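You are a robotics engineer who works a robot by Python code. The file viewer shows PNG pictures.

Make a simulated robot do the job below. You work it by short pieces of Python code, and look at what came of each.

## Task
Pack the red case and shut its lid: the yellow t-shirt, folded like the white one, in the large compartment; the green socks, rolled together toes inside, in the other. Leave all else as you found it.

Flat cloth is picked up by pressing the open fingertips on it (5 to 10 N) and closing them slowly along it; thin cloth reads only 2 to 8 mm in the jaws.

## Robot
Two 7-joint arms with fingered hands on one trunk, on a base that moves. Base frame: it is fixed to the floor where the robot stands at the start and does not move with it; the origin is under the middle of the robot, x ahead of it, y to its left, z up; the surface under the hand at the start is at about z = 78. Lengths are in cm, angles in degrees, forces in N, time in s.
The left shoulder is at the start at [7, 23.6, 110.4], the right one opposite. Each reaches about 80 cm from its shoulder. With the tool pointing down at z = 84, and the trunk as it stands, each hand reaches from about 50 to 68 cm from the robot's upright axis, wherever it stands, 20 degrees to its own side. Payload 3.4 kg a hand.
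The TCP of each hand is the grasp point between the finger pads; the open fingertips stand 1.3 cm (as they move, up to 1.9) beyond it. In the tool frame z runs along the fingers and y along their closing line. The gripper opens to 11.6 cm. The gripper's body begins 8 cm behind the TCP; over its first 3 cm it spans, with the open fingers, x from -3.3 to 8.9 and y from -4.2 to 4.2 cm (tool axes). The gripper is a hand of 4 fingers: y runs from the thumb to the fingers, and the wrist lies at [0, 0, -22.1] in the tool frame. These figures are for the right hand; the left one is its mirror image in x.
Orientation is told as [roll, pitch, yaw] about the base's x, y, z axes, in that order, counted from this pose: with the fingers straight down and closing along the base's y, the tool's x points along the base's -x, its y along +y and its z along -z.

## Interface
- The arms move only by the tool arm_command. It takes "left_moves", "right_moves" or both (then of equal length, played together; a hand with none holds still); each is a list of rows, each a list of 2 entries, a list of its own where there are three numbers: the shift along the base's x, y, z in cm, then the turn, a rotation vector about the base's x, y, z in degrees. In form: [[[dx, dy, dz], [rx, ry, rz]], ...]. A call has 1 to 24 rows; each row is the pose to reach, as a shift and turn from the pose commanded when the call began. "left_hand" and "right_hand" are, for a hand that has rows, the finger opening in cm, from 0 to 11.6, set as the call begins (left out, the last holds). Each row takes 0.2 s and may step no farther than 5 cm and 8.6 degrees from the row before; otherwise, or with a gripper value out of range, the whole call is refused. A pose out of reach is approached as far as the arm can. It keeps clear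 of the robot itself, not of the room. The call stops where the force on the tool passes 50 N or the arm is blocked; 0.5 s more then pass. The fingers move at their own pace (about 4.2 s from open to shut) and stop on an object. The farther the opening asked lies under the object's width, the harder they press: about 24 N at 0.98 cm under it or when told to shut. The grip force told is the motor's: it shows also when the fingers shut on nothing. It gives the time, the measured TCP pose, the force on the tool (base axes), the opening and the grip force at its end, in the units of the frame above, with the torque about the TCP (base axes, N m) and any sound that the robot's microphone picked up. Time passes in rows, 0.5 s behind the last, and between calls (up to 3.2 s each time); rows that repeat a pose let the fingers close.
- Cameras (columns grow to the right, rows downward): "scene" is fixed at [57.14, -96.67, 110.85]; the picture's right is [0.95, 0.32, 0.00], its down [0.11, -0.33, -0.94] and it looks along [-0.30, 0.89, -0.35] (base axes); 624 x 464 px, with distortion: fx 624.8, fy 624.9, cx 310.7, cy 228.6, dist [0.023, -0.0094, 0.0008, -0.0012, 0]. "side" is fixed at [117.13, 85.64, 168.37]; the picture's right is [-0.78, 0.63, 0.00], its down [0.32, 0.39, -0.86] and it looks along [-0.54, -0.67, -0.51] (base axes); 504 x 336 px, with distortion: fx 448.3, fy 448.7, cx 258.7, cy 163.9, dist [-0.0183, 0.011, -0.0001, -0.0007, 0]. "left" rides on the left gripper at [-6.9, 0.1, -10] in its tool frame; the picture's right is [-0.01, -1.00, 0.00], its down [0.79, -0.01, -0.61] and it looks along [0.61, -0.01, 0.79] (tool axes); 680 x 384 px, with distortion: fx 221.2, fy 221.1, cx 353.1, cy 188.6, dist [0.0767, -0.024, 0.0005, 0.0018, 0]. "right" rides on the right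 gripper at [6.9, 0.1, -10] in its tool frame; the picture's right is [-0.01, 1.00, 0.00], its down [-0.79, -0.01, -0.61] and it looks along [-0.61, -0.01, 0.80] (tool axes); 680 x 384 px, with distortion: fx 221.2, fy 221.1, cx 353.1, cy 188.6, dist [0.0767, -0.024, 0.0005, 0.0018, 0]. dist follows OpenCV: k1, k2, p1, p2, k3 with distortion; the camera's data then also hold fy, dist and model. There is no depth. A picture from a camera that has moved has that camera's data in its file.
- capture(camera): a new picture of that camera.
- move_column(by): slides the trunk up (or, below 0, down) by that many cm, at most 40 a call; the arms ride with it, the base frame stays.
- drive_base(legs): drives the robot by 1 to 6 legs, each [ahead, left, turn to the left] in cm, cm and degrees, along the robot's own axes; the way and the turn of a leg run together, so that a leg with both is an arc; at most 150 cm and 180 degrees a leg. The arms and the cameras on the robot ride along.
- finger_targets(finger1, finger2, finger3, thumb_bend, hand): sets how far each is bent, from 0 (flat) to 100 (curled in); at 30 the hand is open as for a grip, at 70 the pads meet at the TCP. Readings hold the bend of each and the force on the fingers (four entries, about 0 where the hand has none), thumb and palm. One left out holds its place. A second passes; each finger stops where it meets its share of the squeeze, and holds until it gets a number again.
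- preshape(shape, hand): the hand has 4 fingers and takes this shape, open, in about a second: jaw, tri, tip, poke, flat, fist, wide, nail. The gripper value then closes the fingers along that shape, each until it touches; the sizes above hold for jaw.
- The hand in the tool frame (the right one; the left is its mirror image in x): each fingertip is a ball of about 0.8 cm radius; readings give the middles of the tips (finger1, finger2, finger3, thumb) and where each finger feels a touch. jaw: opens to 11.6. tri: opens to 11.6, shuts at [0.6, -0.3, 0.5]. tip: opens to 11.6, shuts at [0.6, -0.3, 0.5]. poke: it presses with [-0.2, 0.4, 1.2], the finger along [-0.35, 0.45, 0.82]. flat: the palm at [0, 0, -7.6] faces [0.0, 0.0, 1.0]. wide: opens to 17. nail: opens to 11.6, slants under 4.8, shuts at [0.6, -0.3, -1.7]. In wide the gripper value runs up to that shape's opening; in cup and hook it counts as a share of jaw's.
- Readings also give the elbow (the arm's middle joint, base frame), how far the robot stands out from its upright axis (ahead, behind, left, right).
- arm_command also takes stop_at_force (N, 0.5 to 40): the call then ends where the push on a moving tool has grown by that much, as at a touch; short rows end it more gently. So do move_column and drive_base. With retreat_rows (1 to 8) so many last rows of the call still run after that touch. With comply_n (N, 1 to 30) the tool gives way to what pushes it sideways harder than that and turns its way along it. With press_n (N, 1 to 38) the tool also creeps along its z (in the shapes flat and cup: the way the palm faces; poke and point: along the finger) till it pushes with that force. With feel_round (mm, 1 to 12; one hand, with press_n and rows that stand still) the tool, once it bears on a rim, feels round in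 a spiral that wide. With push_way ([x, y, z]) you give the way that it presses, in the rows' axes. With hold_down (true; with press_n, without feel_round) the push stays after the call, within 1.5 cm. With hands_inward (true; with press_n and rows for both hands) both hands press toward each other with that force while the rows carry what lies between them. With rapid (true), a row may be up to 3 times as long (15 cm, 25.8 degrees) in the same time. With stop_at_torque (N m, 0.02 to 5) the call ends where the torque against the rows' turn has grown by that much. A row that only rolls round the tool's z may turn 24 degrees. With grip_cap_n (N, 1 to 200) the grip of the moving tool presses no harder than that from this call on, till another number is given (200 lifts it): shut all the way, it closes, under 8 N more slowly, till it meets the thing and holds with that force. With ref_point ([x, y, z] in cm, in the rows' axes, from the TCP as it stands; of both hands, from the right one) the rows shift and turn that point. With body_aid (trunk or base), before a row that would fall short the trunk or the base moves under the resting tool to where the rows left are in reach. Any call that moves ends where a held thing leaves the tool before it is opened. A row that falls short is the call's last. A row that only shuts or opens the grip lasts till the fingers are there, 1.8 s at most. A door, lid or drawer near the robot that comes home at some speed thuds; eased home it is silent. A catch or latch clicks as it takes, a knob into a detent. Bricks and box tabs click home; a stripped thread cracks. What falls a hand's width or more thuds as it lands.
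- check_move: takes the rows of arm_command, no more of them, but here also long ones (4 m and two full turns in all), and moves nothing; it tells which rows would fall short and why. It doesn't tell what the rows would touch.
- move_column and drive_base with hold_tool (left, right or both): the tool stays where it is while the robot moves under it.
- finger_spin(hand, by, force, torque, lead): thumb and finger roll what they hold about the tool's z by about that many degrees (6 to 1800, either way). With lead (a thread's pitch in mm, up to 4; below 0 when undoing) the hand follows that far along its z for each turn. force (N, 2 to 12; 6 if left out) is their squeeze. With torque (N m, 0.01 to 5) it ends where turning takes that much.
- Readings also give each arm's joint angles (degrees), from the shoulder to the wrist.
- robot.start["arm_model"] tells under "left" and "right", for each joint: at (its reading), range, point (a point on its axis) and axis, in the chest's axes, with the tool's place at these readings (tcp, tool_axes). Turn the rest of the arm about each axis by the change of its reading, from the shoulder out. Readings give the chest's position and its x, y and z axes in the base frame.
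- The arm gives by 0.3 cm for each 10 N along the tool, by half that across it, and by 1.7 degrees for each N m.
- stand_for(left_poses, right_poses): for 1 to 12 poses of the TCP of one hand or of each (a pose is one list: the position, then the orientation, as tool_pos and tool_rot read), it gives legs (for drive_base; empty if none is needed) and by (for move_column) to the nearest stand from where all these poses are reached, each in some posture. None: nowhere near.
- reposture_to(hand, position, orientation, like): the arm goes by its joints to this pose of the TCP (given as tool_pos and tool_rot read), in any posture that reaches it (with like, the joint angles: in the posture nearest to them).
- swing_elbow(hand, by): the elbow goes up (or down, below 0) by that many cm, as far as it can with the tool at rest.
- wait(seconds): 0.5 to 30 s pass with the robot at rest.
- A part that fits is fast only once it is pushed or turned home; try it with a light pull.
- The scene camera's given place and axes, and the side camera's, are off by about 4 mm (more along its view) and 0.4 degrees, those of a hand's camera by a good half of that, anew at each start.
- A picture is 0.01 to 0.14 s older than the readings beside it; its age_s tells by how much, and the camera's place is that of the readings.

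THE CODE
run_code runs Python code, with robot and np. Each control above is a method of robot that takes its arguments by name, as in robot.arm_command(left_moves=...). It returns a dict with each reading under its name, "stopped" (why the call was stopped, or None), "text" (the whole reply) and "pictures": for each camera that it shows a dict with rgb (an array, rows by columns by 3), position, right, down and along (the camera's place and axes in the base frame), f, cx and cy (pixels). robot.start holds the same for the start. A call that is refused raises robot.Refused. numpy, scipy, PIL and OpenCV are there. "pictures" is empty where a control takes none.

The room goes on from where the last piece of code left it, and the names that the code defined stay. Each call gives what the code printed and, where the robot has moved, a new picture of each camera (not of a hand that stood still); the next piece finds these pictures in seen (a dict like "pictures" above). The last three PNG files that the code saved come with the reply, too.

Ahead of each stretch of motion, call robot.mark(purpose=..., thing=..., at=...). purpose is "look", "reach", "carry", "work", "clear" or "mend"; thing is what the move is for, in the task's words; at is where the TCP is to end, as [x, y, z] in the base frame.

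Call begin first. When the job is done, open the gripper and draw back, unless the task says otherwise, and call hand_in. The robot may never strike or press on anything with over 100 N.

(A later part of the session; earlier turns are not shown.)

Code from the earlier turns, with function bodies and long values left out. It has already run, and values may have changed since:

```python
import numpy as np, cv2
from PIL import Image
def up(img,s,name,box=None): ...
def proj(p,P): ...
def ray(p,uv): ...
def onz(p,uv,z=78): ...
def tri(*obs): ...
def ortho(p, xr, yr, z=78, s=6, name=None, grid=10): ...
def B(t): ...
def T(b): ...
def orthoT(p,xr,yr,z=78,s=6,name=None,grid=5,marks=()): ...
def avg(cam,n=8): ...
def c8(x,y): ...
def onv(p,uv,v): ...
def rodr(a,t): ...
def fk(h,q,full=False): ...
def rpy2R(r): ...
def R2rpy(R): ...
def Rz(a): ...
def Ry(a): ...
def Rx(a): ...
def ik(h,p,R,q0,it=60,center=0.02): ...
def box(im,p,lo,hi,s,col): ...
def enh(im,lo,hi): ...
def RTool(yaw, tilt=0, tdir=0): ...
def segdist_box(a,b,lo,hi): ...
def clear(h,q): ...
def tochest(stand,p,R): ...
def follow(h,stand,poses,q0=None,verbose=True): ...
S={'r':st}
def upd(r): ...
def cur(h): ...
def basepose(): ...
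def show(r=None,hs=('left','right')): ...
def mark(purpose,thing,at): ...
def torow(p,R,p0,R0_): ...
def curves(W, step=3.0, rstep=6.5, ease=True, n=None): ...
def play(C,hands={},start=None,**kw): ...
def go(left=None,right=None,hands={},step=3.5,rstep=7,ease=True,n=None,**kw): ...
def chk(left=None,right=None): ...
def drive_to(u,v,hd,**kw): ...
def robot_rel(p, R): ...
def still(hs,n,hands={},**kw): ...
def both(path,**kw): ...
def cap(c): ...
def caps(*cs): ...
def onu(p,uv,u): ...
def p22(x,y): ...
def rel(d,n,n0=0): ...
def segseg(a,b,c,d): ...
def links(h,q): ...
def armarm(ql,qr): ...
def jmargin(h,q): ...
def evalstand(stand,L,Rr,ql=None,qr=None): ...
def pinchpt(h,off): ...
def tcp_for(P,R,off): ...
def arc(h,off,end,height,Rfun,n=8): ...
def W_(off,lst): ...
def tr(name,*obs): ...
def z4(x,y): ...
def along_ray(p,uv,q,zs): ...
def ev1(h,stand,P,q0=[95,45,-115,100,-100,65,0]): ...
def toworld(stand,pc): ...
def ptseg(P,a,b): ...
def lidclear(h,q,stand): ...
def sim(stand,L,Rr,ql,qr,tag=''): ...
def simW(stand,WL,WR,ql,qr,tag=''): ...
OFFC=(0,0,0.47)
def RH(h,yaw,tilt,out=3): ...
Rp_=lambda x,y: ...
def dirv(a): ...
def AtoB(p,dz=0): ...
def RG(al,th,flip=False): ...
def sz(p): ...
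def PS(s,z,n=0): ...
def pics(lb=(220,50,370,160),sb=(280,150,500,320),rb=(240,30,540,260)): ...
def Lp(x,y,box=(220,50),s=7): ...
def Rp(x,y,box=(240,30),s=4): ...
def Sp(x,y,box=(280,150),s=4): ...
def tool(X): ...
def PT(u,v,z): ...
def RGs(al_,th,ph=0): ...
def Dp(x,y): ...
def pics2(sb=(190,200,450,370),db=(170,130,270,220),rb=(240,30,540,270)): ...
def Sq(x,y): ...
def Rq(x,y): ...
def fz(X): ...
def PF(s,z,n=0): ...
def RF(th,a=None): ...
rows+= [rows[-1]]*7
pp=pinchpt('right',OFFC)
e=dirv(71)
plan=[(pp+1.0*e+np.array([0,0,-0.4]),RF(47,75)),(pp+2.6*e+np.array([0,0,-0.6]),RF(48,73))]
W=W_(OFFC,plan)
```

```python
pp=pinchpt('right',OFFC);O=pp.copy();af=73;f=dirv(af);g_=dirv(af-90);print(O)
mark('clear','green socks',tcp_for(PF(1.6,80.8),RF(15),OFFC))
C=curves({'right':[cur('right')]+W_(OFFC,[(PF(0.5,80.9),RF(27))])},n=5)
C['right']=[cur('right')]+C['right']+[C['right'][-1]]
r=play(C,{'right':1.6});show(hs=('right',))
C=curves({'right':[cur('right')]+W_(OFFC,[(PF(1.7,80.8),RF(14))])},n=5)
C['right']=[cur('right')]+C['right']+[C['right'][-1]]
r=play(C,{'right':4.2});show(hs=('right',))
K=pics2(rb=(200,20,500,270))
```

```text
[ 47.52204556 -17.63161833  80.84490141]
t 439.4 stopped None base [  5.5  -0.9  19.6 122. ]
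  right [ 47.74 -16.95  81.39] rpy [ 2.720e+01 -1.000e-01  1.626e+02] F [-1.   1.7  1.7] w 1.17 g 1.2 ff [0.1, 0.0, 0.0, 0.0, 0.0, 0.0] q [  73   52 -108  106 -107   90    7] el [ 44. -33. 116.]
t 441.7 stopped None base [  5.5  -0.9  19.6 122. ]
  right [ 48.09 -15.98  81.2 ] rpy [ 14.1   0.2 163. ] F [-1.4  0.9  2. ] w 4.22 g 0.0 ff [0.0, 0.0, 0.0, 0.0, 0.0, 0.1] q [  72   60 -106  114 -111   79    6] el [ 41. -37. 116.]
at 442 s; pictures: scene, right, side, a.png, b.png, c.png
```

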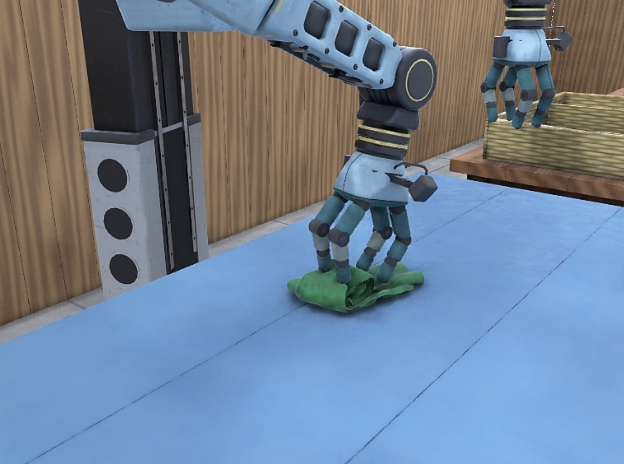

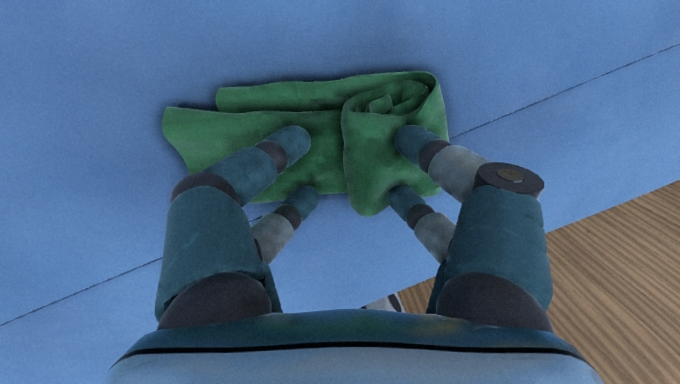

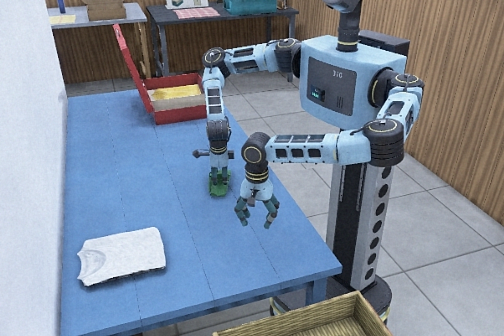

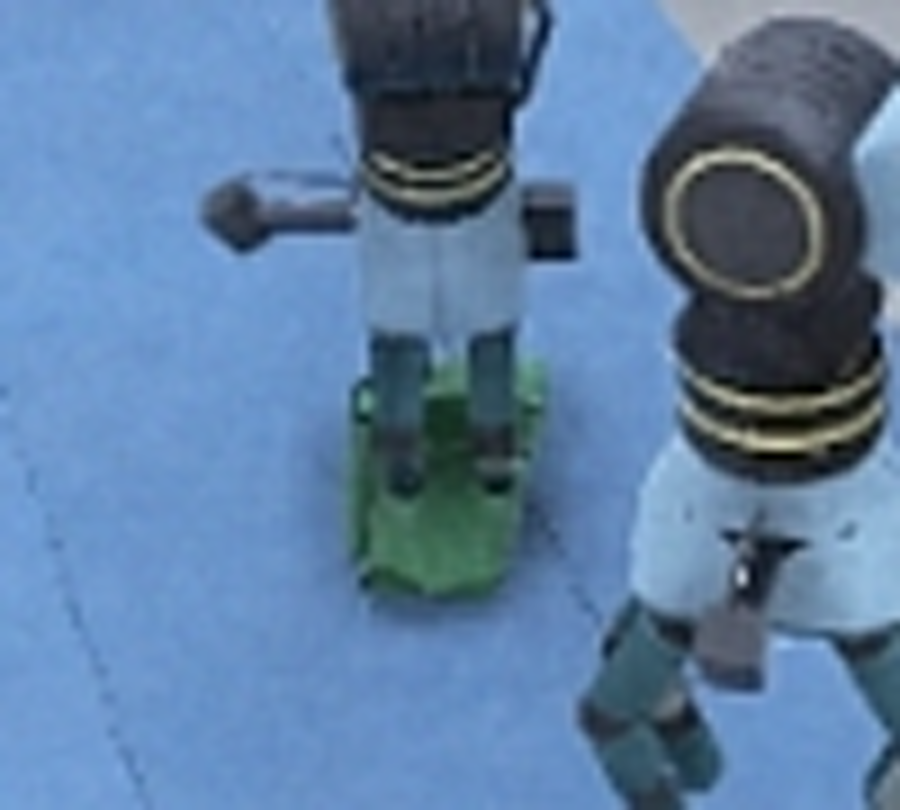

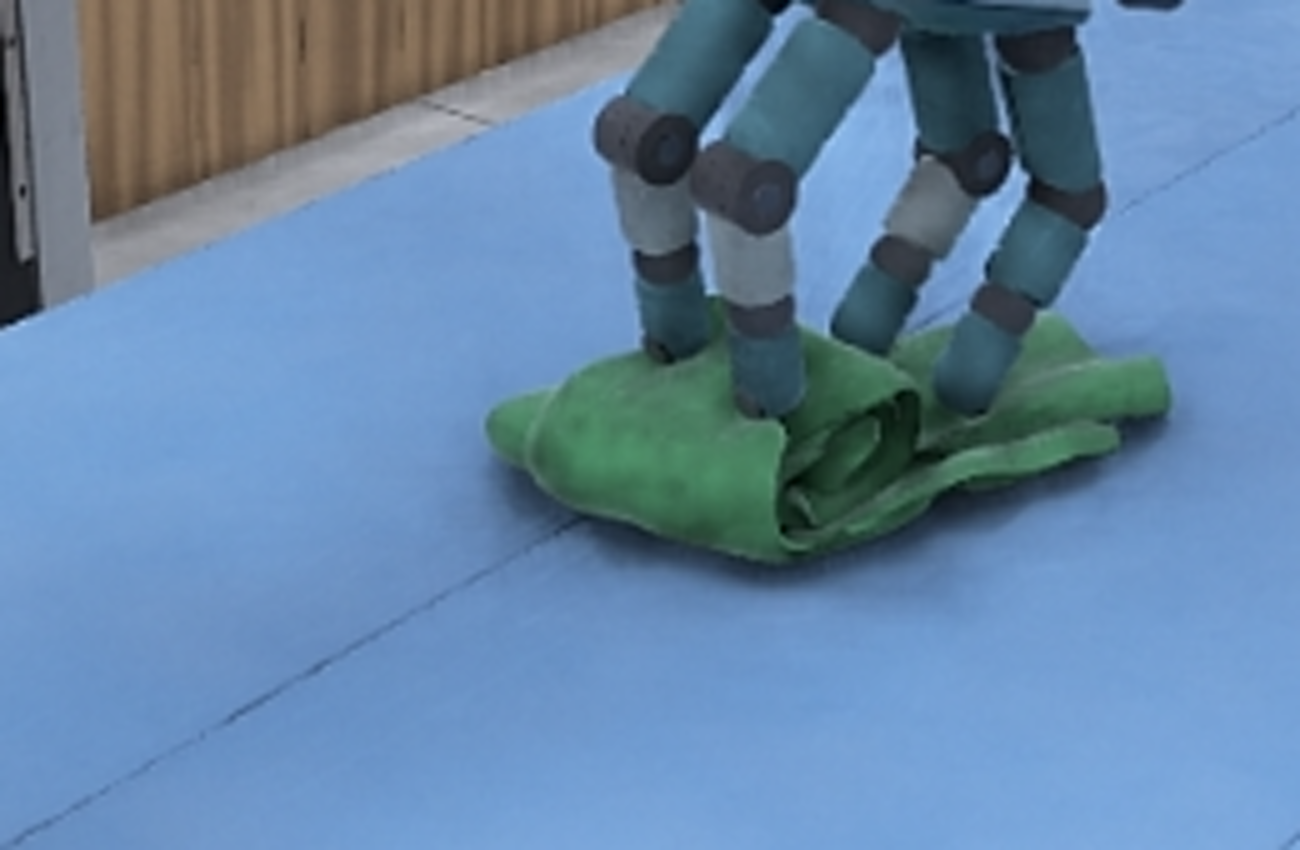

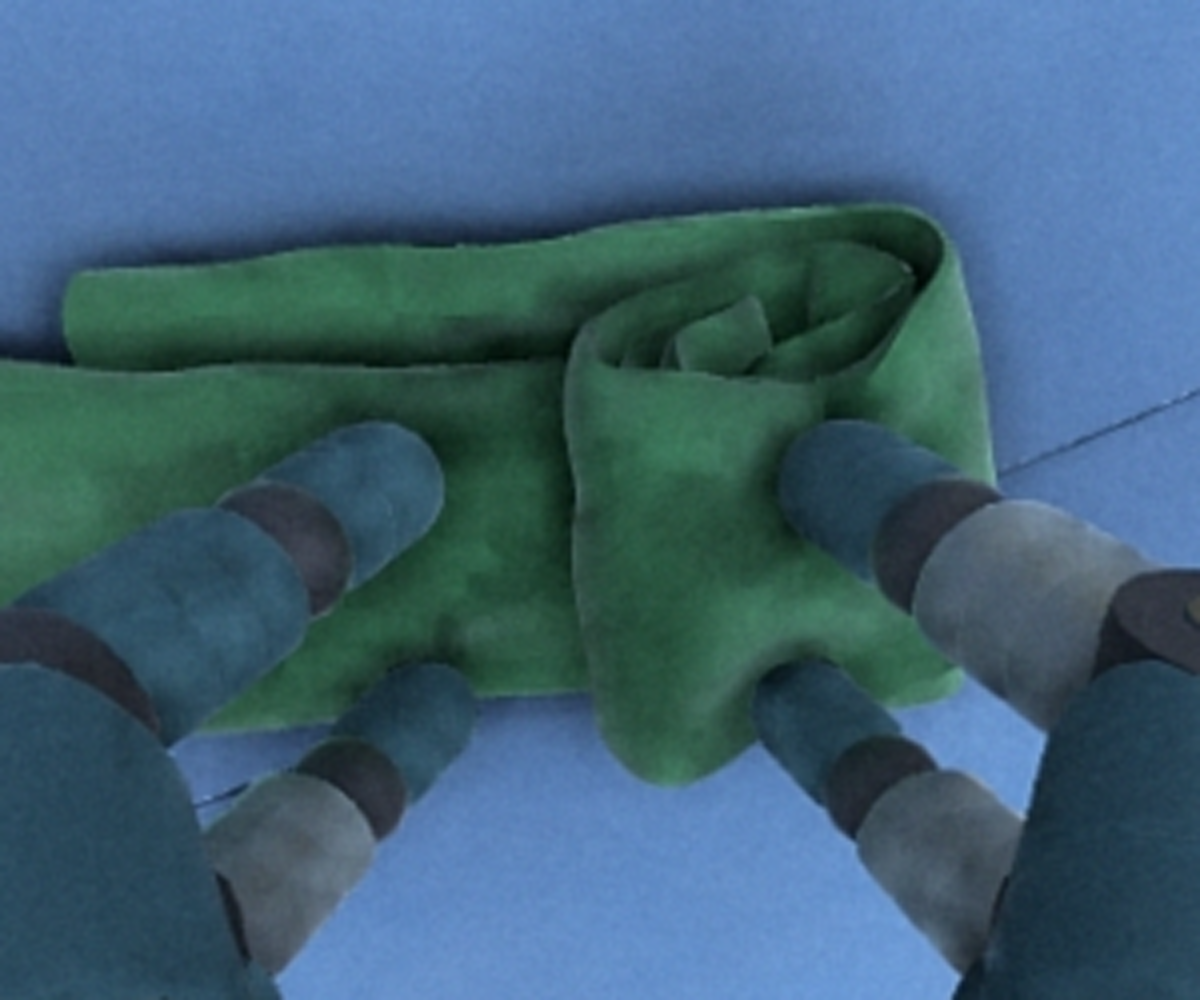

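```python
rb=(200,20);pp=O
for nm,obs in (('nose near',((K['scene'],Sq(920,402)),(K['right'],Rq(578,352)))),
               ('top near back',((K['scene'],Sq(783,428)),(K['right'],Rq(862,372)))),
               ('bottom back near',((K['scene'],Sq(783,548)),(K['right'],Rq(925,215)))),
               ('nose far',((K['scene'],Sq(715,298)),(K['right'],Rq(665,785)))),
               ('heel B',((K['scene'],Sq(487,425)),(K['right'],Rq(960,688)))),
               ('A cuff near',((K['scene'],Sq(1118,438)),(K['right'],Rq(66,280)))),
               ('B cuff near',((K['scene'],Sq(1170,400)),(K['right'],(164,110)))),
               ):
    X=tr(nm,*obs);print(fz(X))
for nm,uv,z in (('back mid',(993,470),79.6),('back near',(970,320),79.6)):
    print(nm,fz(T(onz(K['right'],np.array([Rq(*uv)]),z)[0])))
for nm,uv,z in (('back bottom near',(720,552),78.5),('back bottom mid',(640,530),78.5),('back bottom far',(560,505),78.5)):
    print(nm,fz(T(onz(K['scene'],np.array([Sq(*uv)]),z)[0])))
a=orthoT(K['right'],(40,58),(-27,-2),z=79.0,s=32,grid=2,marks=[O]);b=orthoT(K['scene'],(40,58),(-27,-2),z=79.0,s=32,grid=2,marks=[O])
Image.fromarray(np.vstack([a,b])).save('c.png')
up(K['right']['rgb'],10,'b.png',(325,60,460,140))
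```

```text
nose near [ 51.7 -16.8  80.6] [0.09, 0.09]
[ 2.   3.8 80.6]
top near back [ 50.2 -20.1  80.8] [0.11, 0.11]
[-1.6  3.3 80.8]
bottom back near [ 51.2 -21.8  79. ] [0.33, 0.33]
[-2.9  4.8 79. ]
nose far [ 45.2 -15.9  81.3] [0.17, 0.17]
[ 1.  -2.7 81.3]
heel B [ 42.8 -21.8  79.5] [0.27, 0.27]
[-5.3 -3.3 79.5]
A cuff near [ 53.9 -11.6  78.4] [0.13, 0.13]
[ 7.7  4.3 78.4]
B cuff near [53.9 -9.  78.4] [0.13, 0.13]
[10.1  3.6 78.4]
back mid [-4.9  0.9 79.6]
back near [-3.8  3.3 79.6]
back bottom near [-3.6  3.9 78.5]
back bottom mid [-4.5  2.  78.5]
back bottom far [-5.3  0.  78.5]
at 442 s; pictures: c.png, b.png
```

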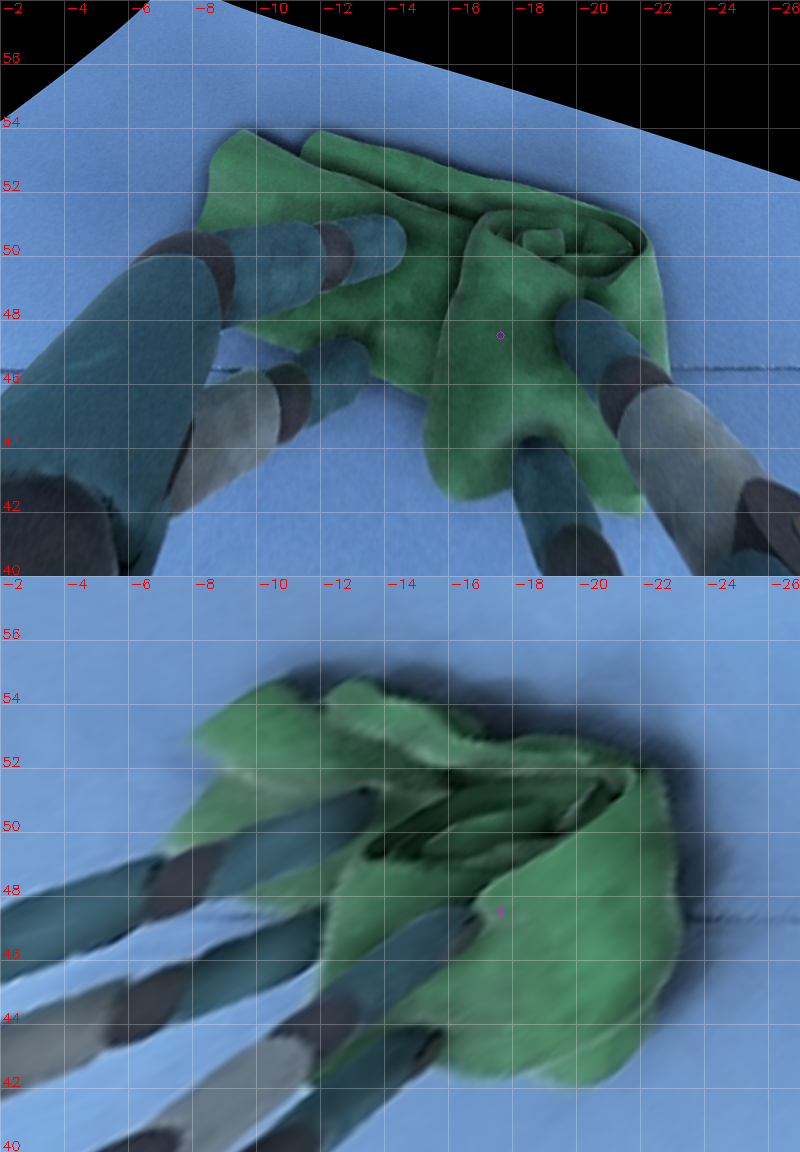

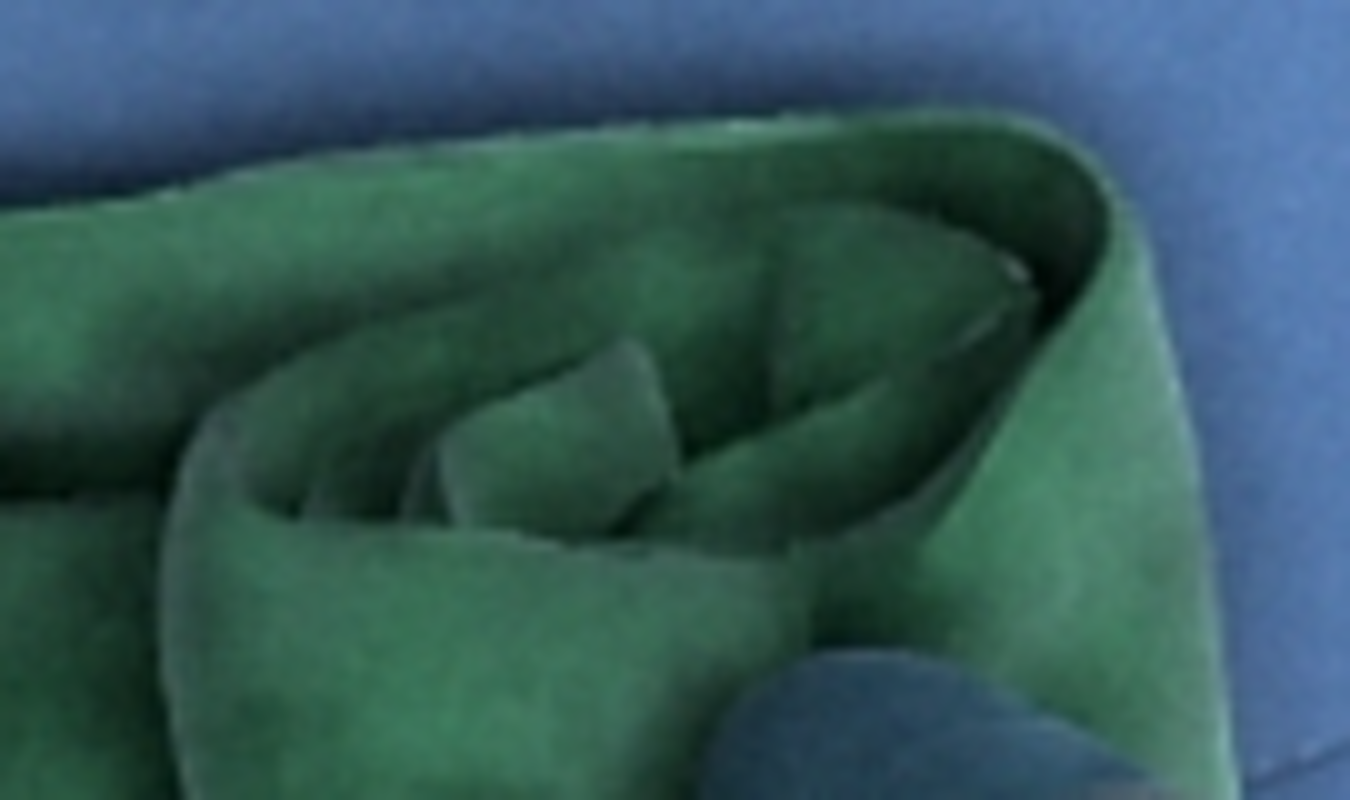

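```python
G=PT(47.45,-21.15,80.72)
plan=[(PT(47.9,-17.2,82.9),RF(2,77)),(PT(47.6,-20.2,83.9),RF(-16,83)),(G+np.array([0,-0.6,2.0]),RF(-30,88))]
chk(right=W_(OFFC,plan+[(G,RF(-30,88)),(PT(48,-17,83.3),RF(10,82)),(PT(49.8,-12.2,81.6),RF(48,73))]))
mark('reach','green socks',tcp_for(G,RF(-30,88),OFFC))
C=curves({'right':[cur('right')]+W_(OFFC,plan)},n=10)
C2=curves({'right':[C['right'][-1]]+W_(OFFC,[(G,RF(-30,88))])},n=4,ease=False)
C['right']+=C2['right']
r=play(C,{'right':4.7});show(hs=('right',))
p,R=cur('right')
for t in S['r']['right_fingertips']: print((p+R@np.array(t)).round(1))
K=pics2(rb=(200,20,500,270))
```

```text
every row is in reach
right fingertips at the last pose, as now bent (base frame): [[43.2, -30.9, 83.7], [40.2, -28.6, 83.8], [42.5, -25.5, 79.5], [45.5, -27.8, 79.5]]
t 444.9 stopped None base [  5.5  -0.9  19.6 122. ]
  right [ 47.47 -21.37  81.1 ] rpy [-30.1  -0.3 178.4] F [-0.6  1.8  1.1] w 4.65 g 0.1 ff [0.0, 0.0, 0.0, 0.0, 0.1, 0.0] q [  67   94 -111  113  -70   33  -73] el [ 29. -47. 121.]
[ 49.4 -23.9  79.1]
[ 45.5 -23.8  79.1]
[ 45.6 -18.4  82.2]
[ 49.5 -18.5  82.2]
at 445 s; pictures: scene, right, side, a.png, b.png, c.png
```

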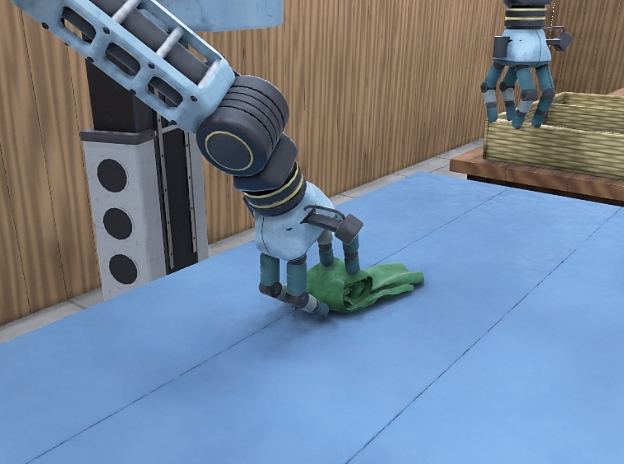

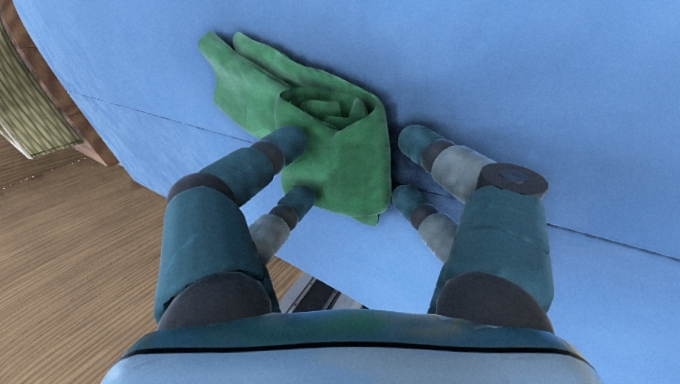

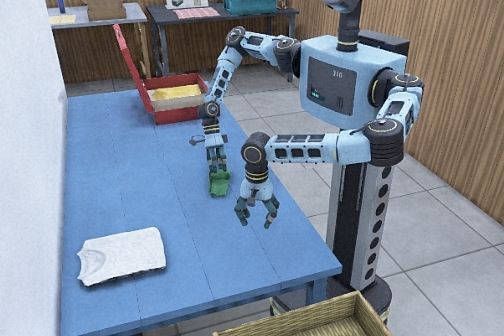

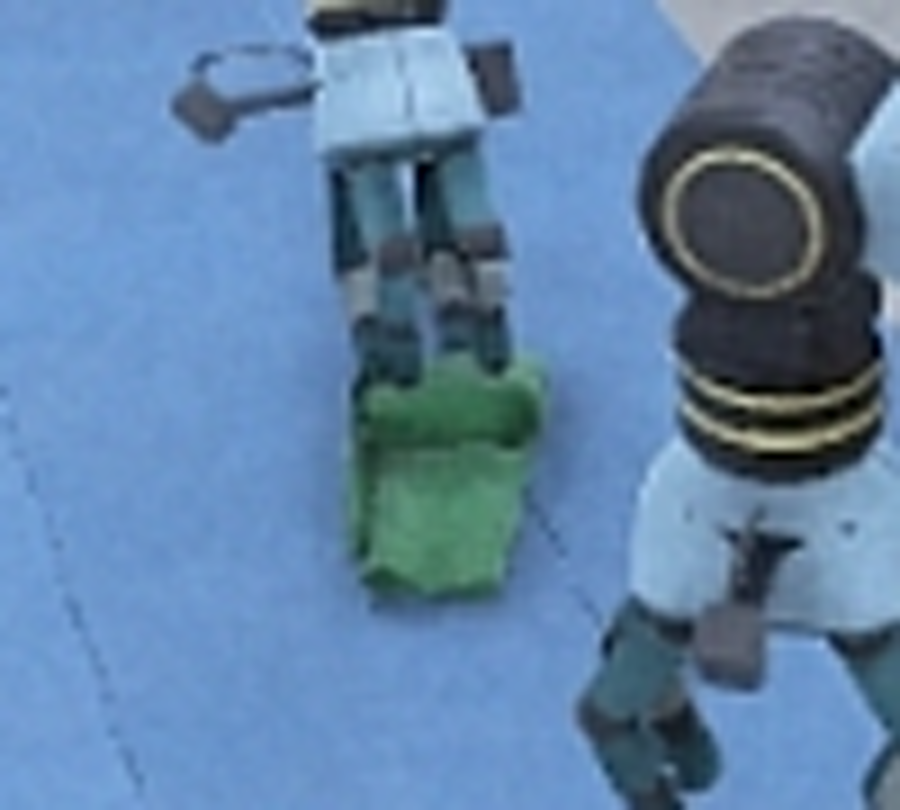

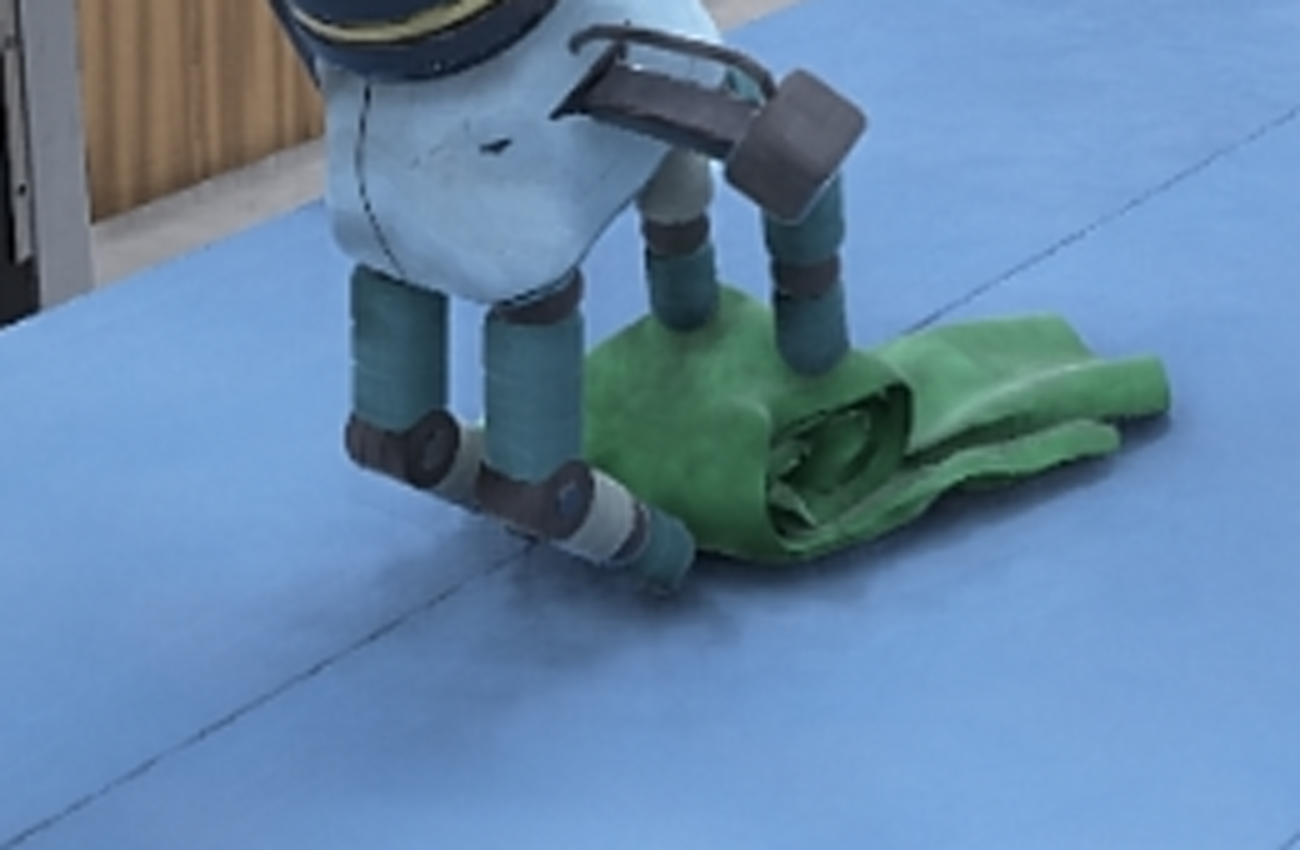

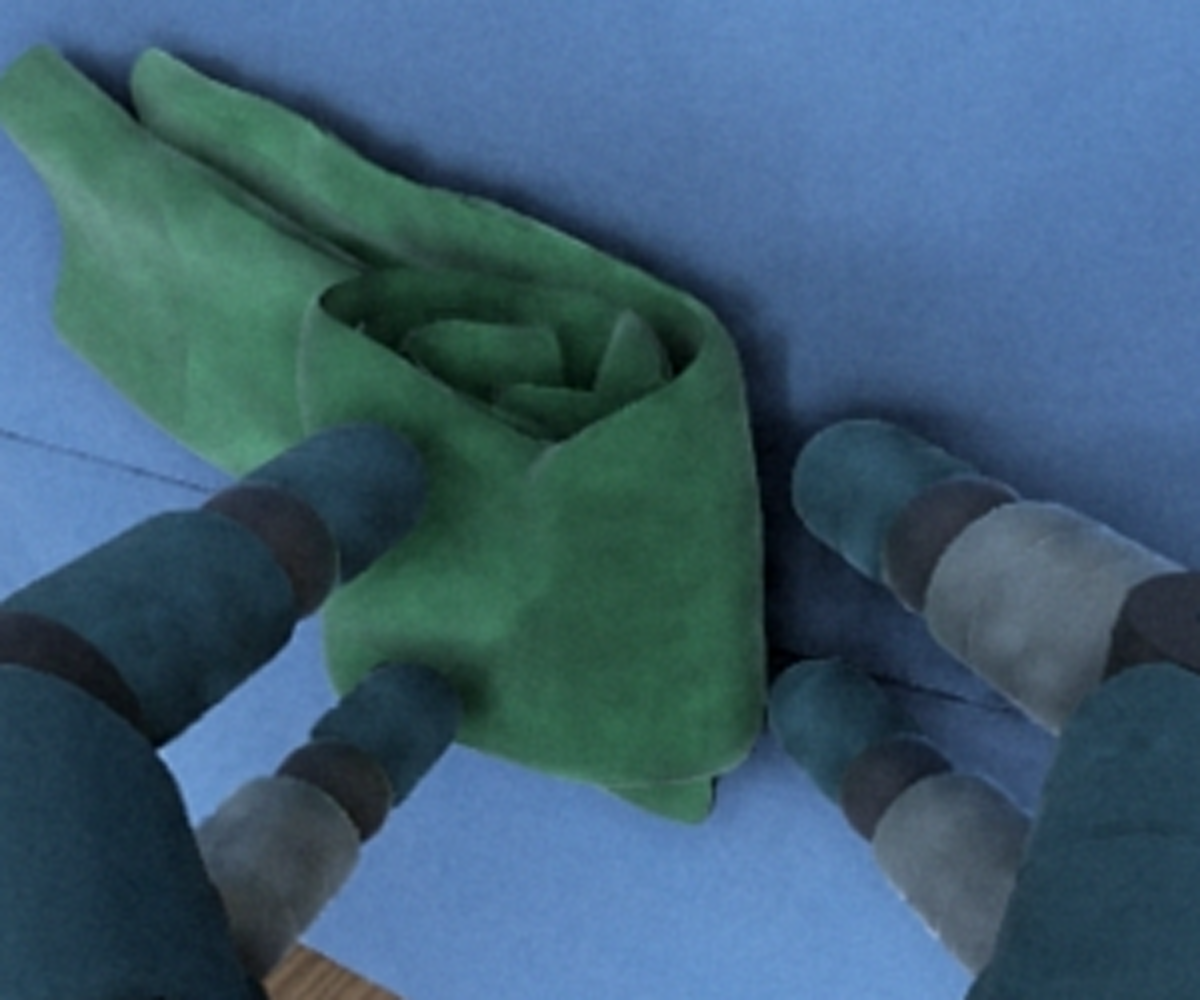

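```python
sh=0.4*dirv(88)+np.array([0,0,-0.4])
mark('work','green socks',cur('right')[0]+sh)
rows=[[B(0.4*dirv(88)*min(1,(i+1)/3)+np.array([0,0,-0.4])*np.clip((i-4)/4,0,1)).round(3).tolist(),[0,0,0]] for i in range(11)]
r=upd(robot.arm_command(right_moves=rows,right_hand=0))
show(hs=('right',));print(S['r']['right_fingertips'])
K=pics2(rb=(200,20,500,270))
```

```text
t 447.6 stopped None base [  5.5  -0.9  19.6 122. ]
  right [ 47.45 -21.04  80.78] rpy [-30.1  -0.2 178.3] F [-0.6  2.3  2.2] w 0.0 g 23.8 ff [0.1, 0.0, 0.0, 0.0, 0.0, 0.0] q [  67   93 -111  113  -70   32  -72] el [ 30. -47. 121.]
[[1.9, 0.95, 0.6], [-1.88, 1.11, 0.6], [-1.87, -0.85, 0.63], [1.96, -0.74, 0.47]]
at 448 s; pictures: scene, right, side, a.png, b.png, c.png
```

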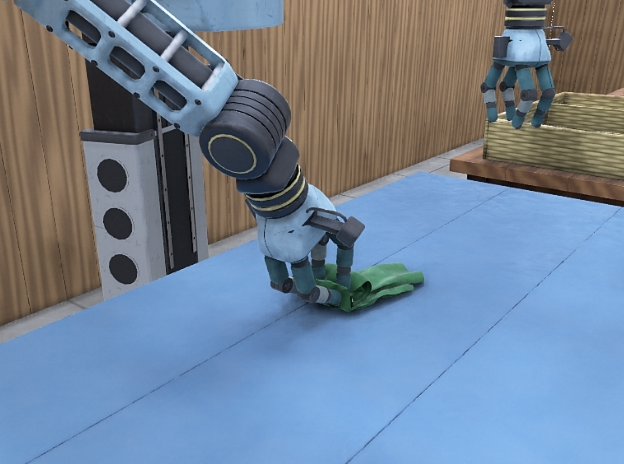

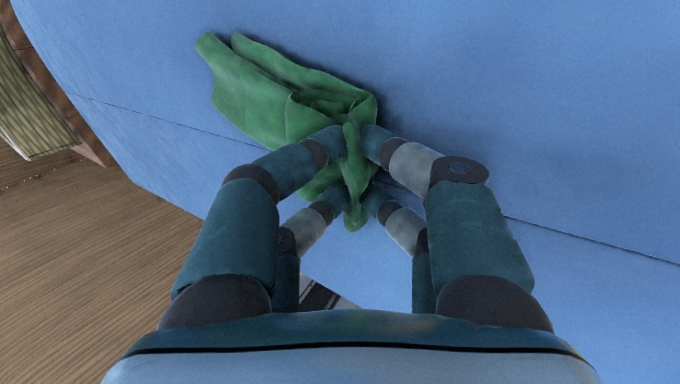

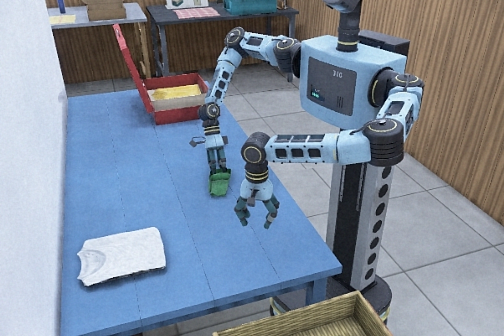

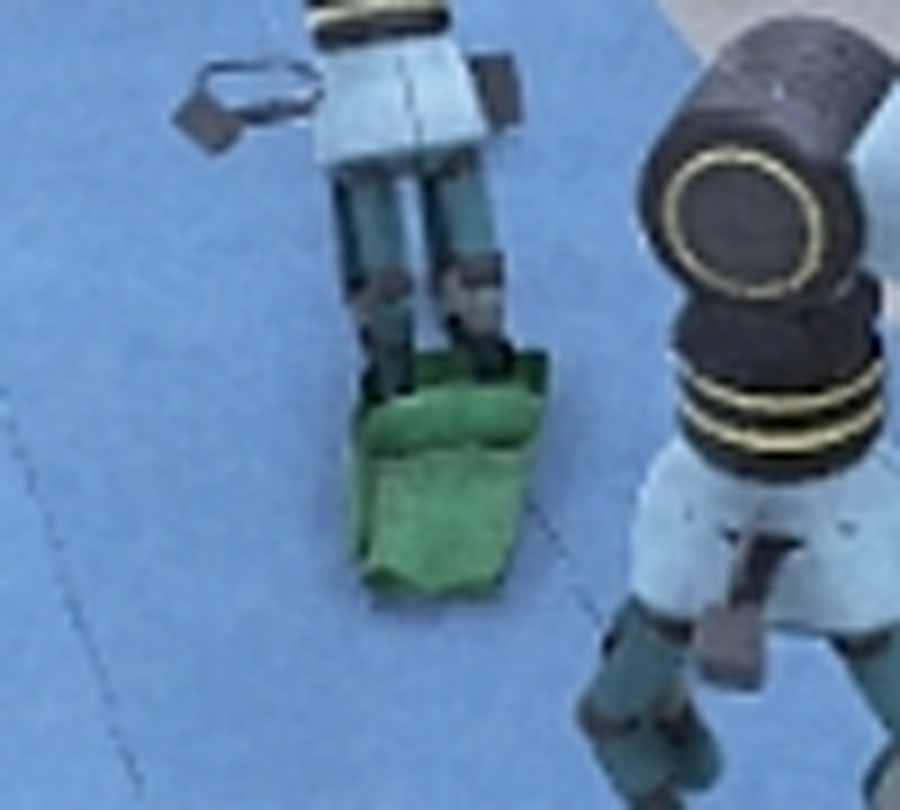

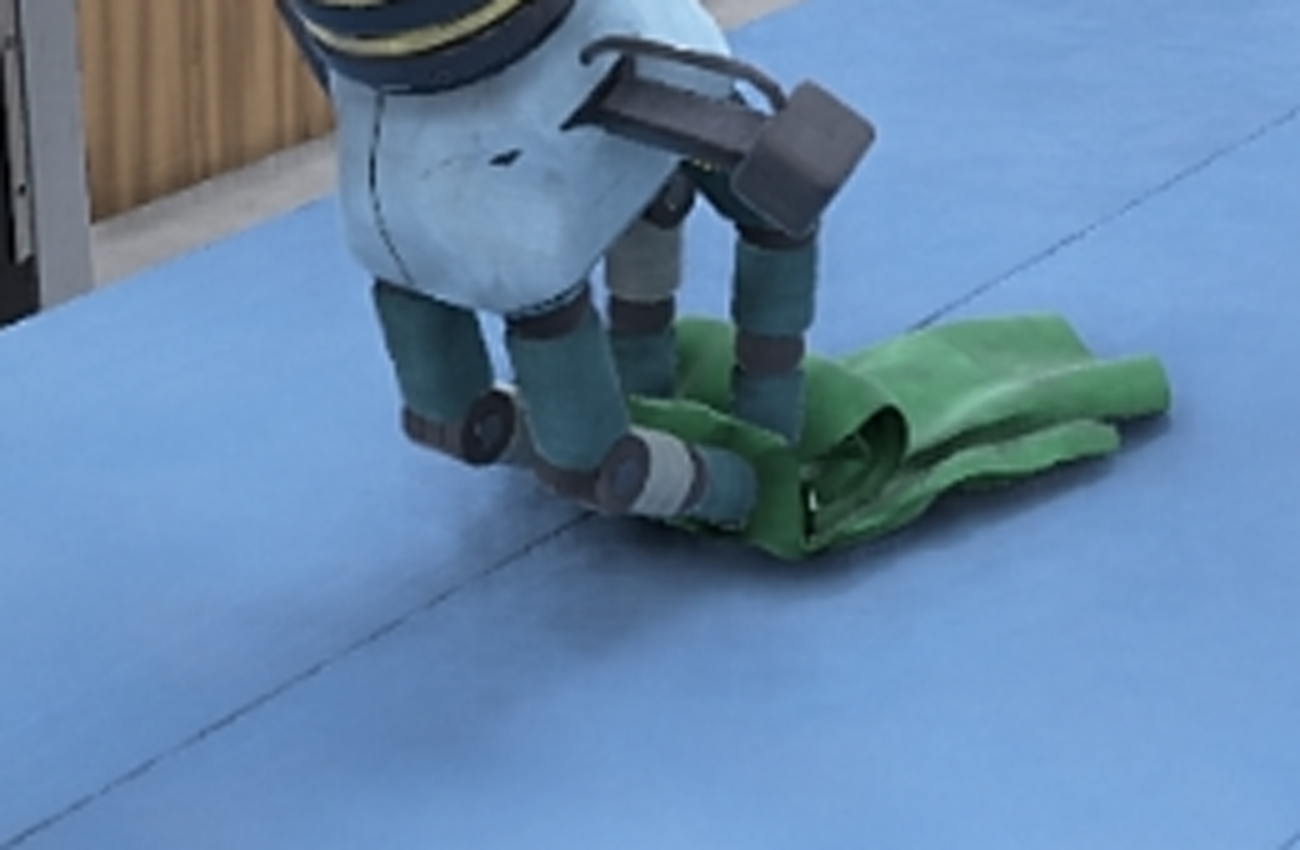

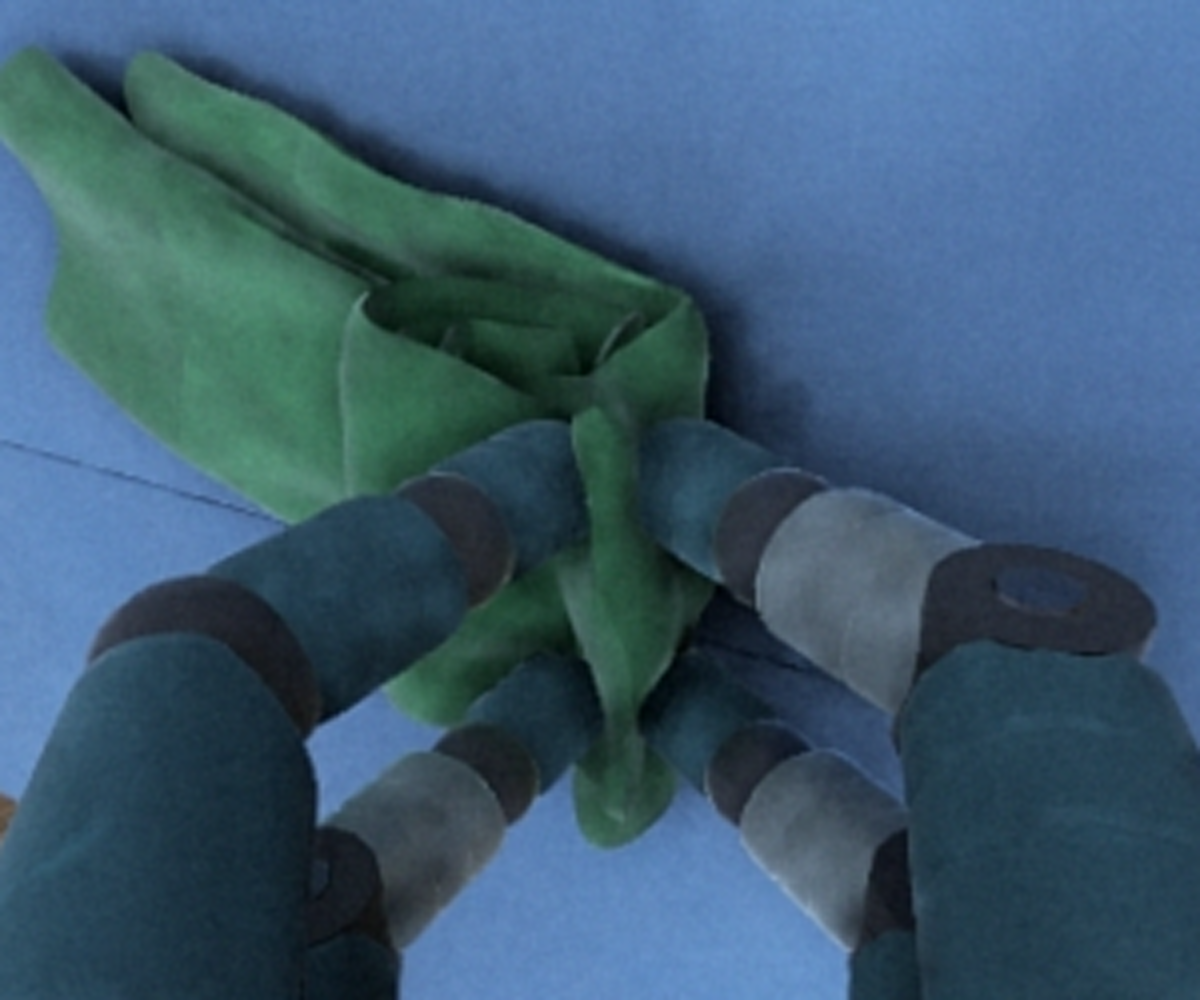

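```python
plan=[(PT(47.55,-20.1,82.3),RF(-12,87)),(PT(47.95,-18.2,83.6),RF(10,84)),(PT(48.6,-15.7,83.5),RF(32,79)),(PT(49.25,-13.7,82.6),RF(45,75)),(PT(49.8,-12.0,81.6),RF(48,73))]
W=W_(OFFC,plan)
r=chk(right=W)
mark('work','green socks',W[-1][0])
r=go(right=W,step=0.9,rstep=6)
show(hs=('right',))
K=pics2(sb=(230,190,490,360),rb=(170,20,470,270))
```

```text
every row is in reach
right fingertips at the last pose, as now bent (base frame): [[44.1, -29.7, 82.2], [40.9, -27.5, 82.3], [41.7, -26.5, 80.9], [44.8, -28.7, 81.0]]
t 452.3 stopped None base [  5.5  -0.9  19.6 122.1]
  right [ 49.95 -11.62  81.9 ] rpy [ 48.    0.  163.1] F [-1.3  1.6  2.7] w 0.0 g 24.2 ff [0.0, 0.0, 0.1, 0.0, 0.0, 0.1] q [  73   23 -112   74  -96  106    4] el [ 46. -20. 113.]
at 452 s; pictures: scene, right, side, a.png, b.png, c.png
```

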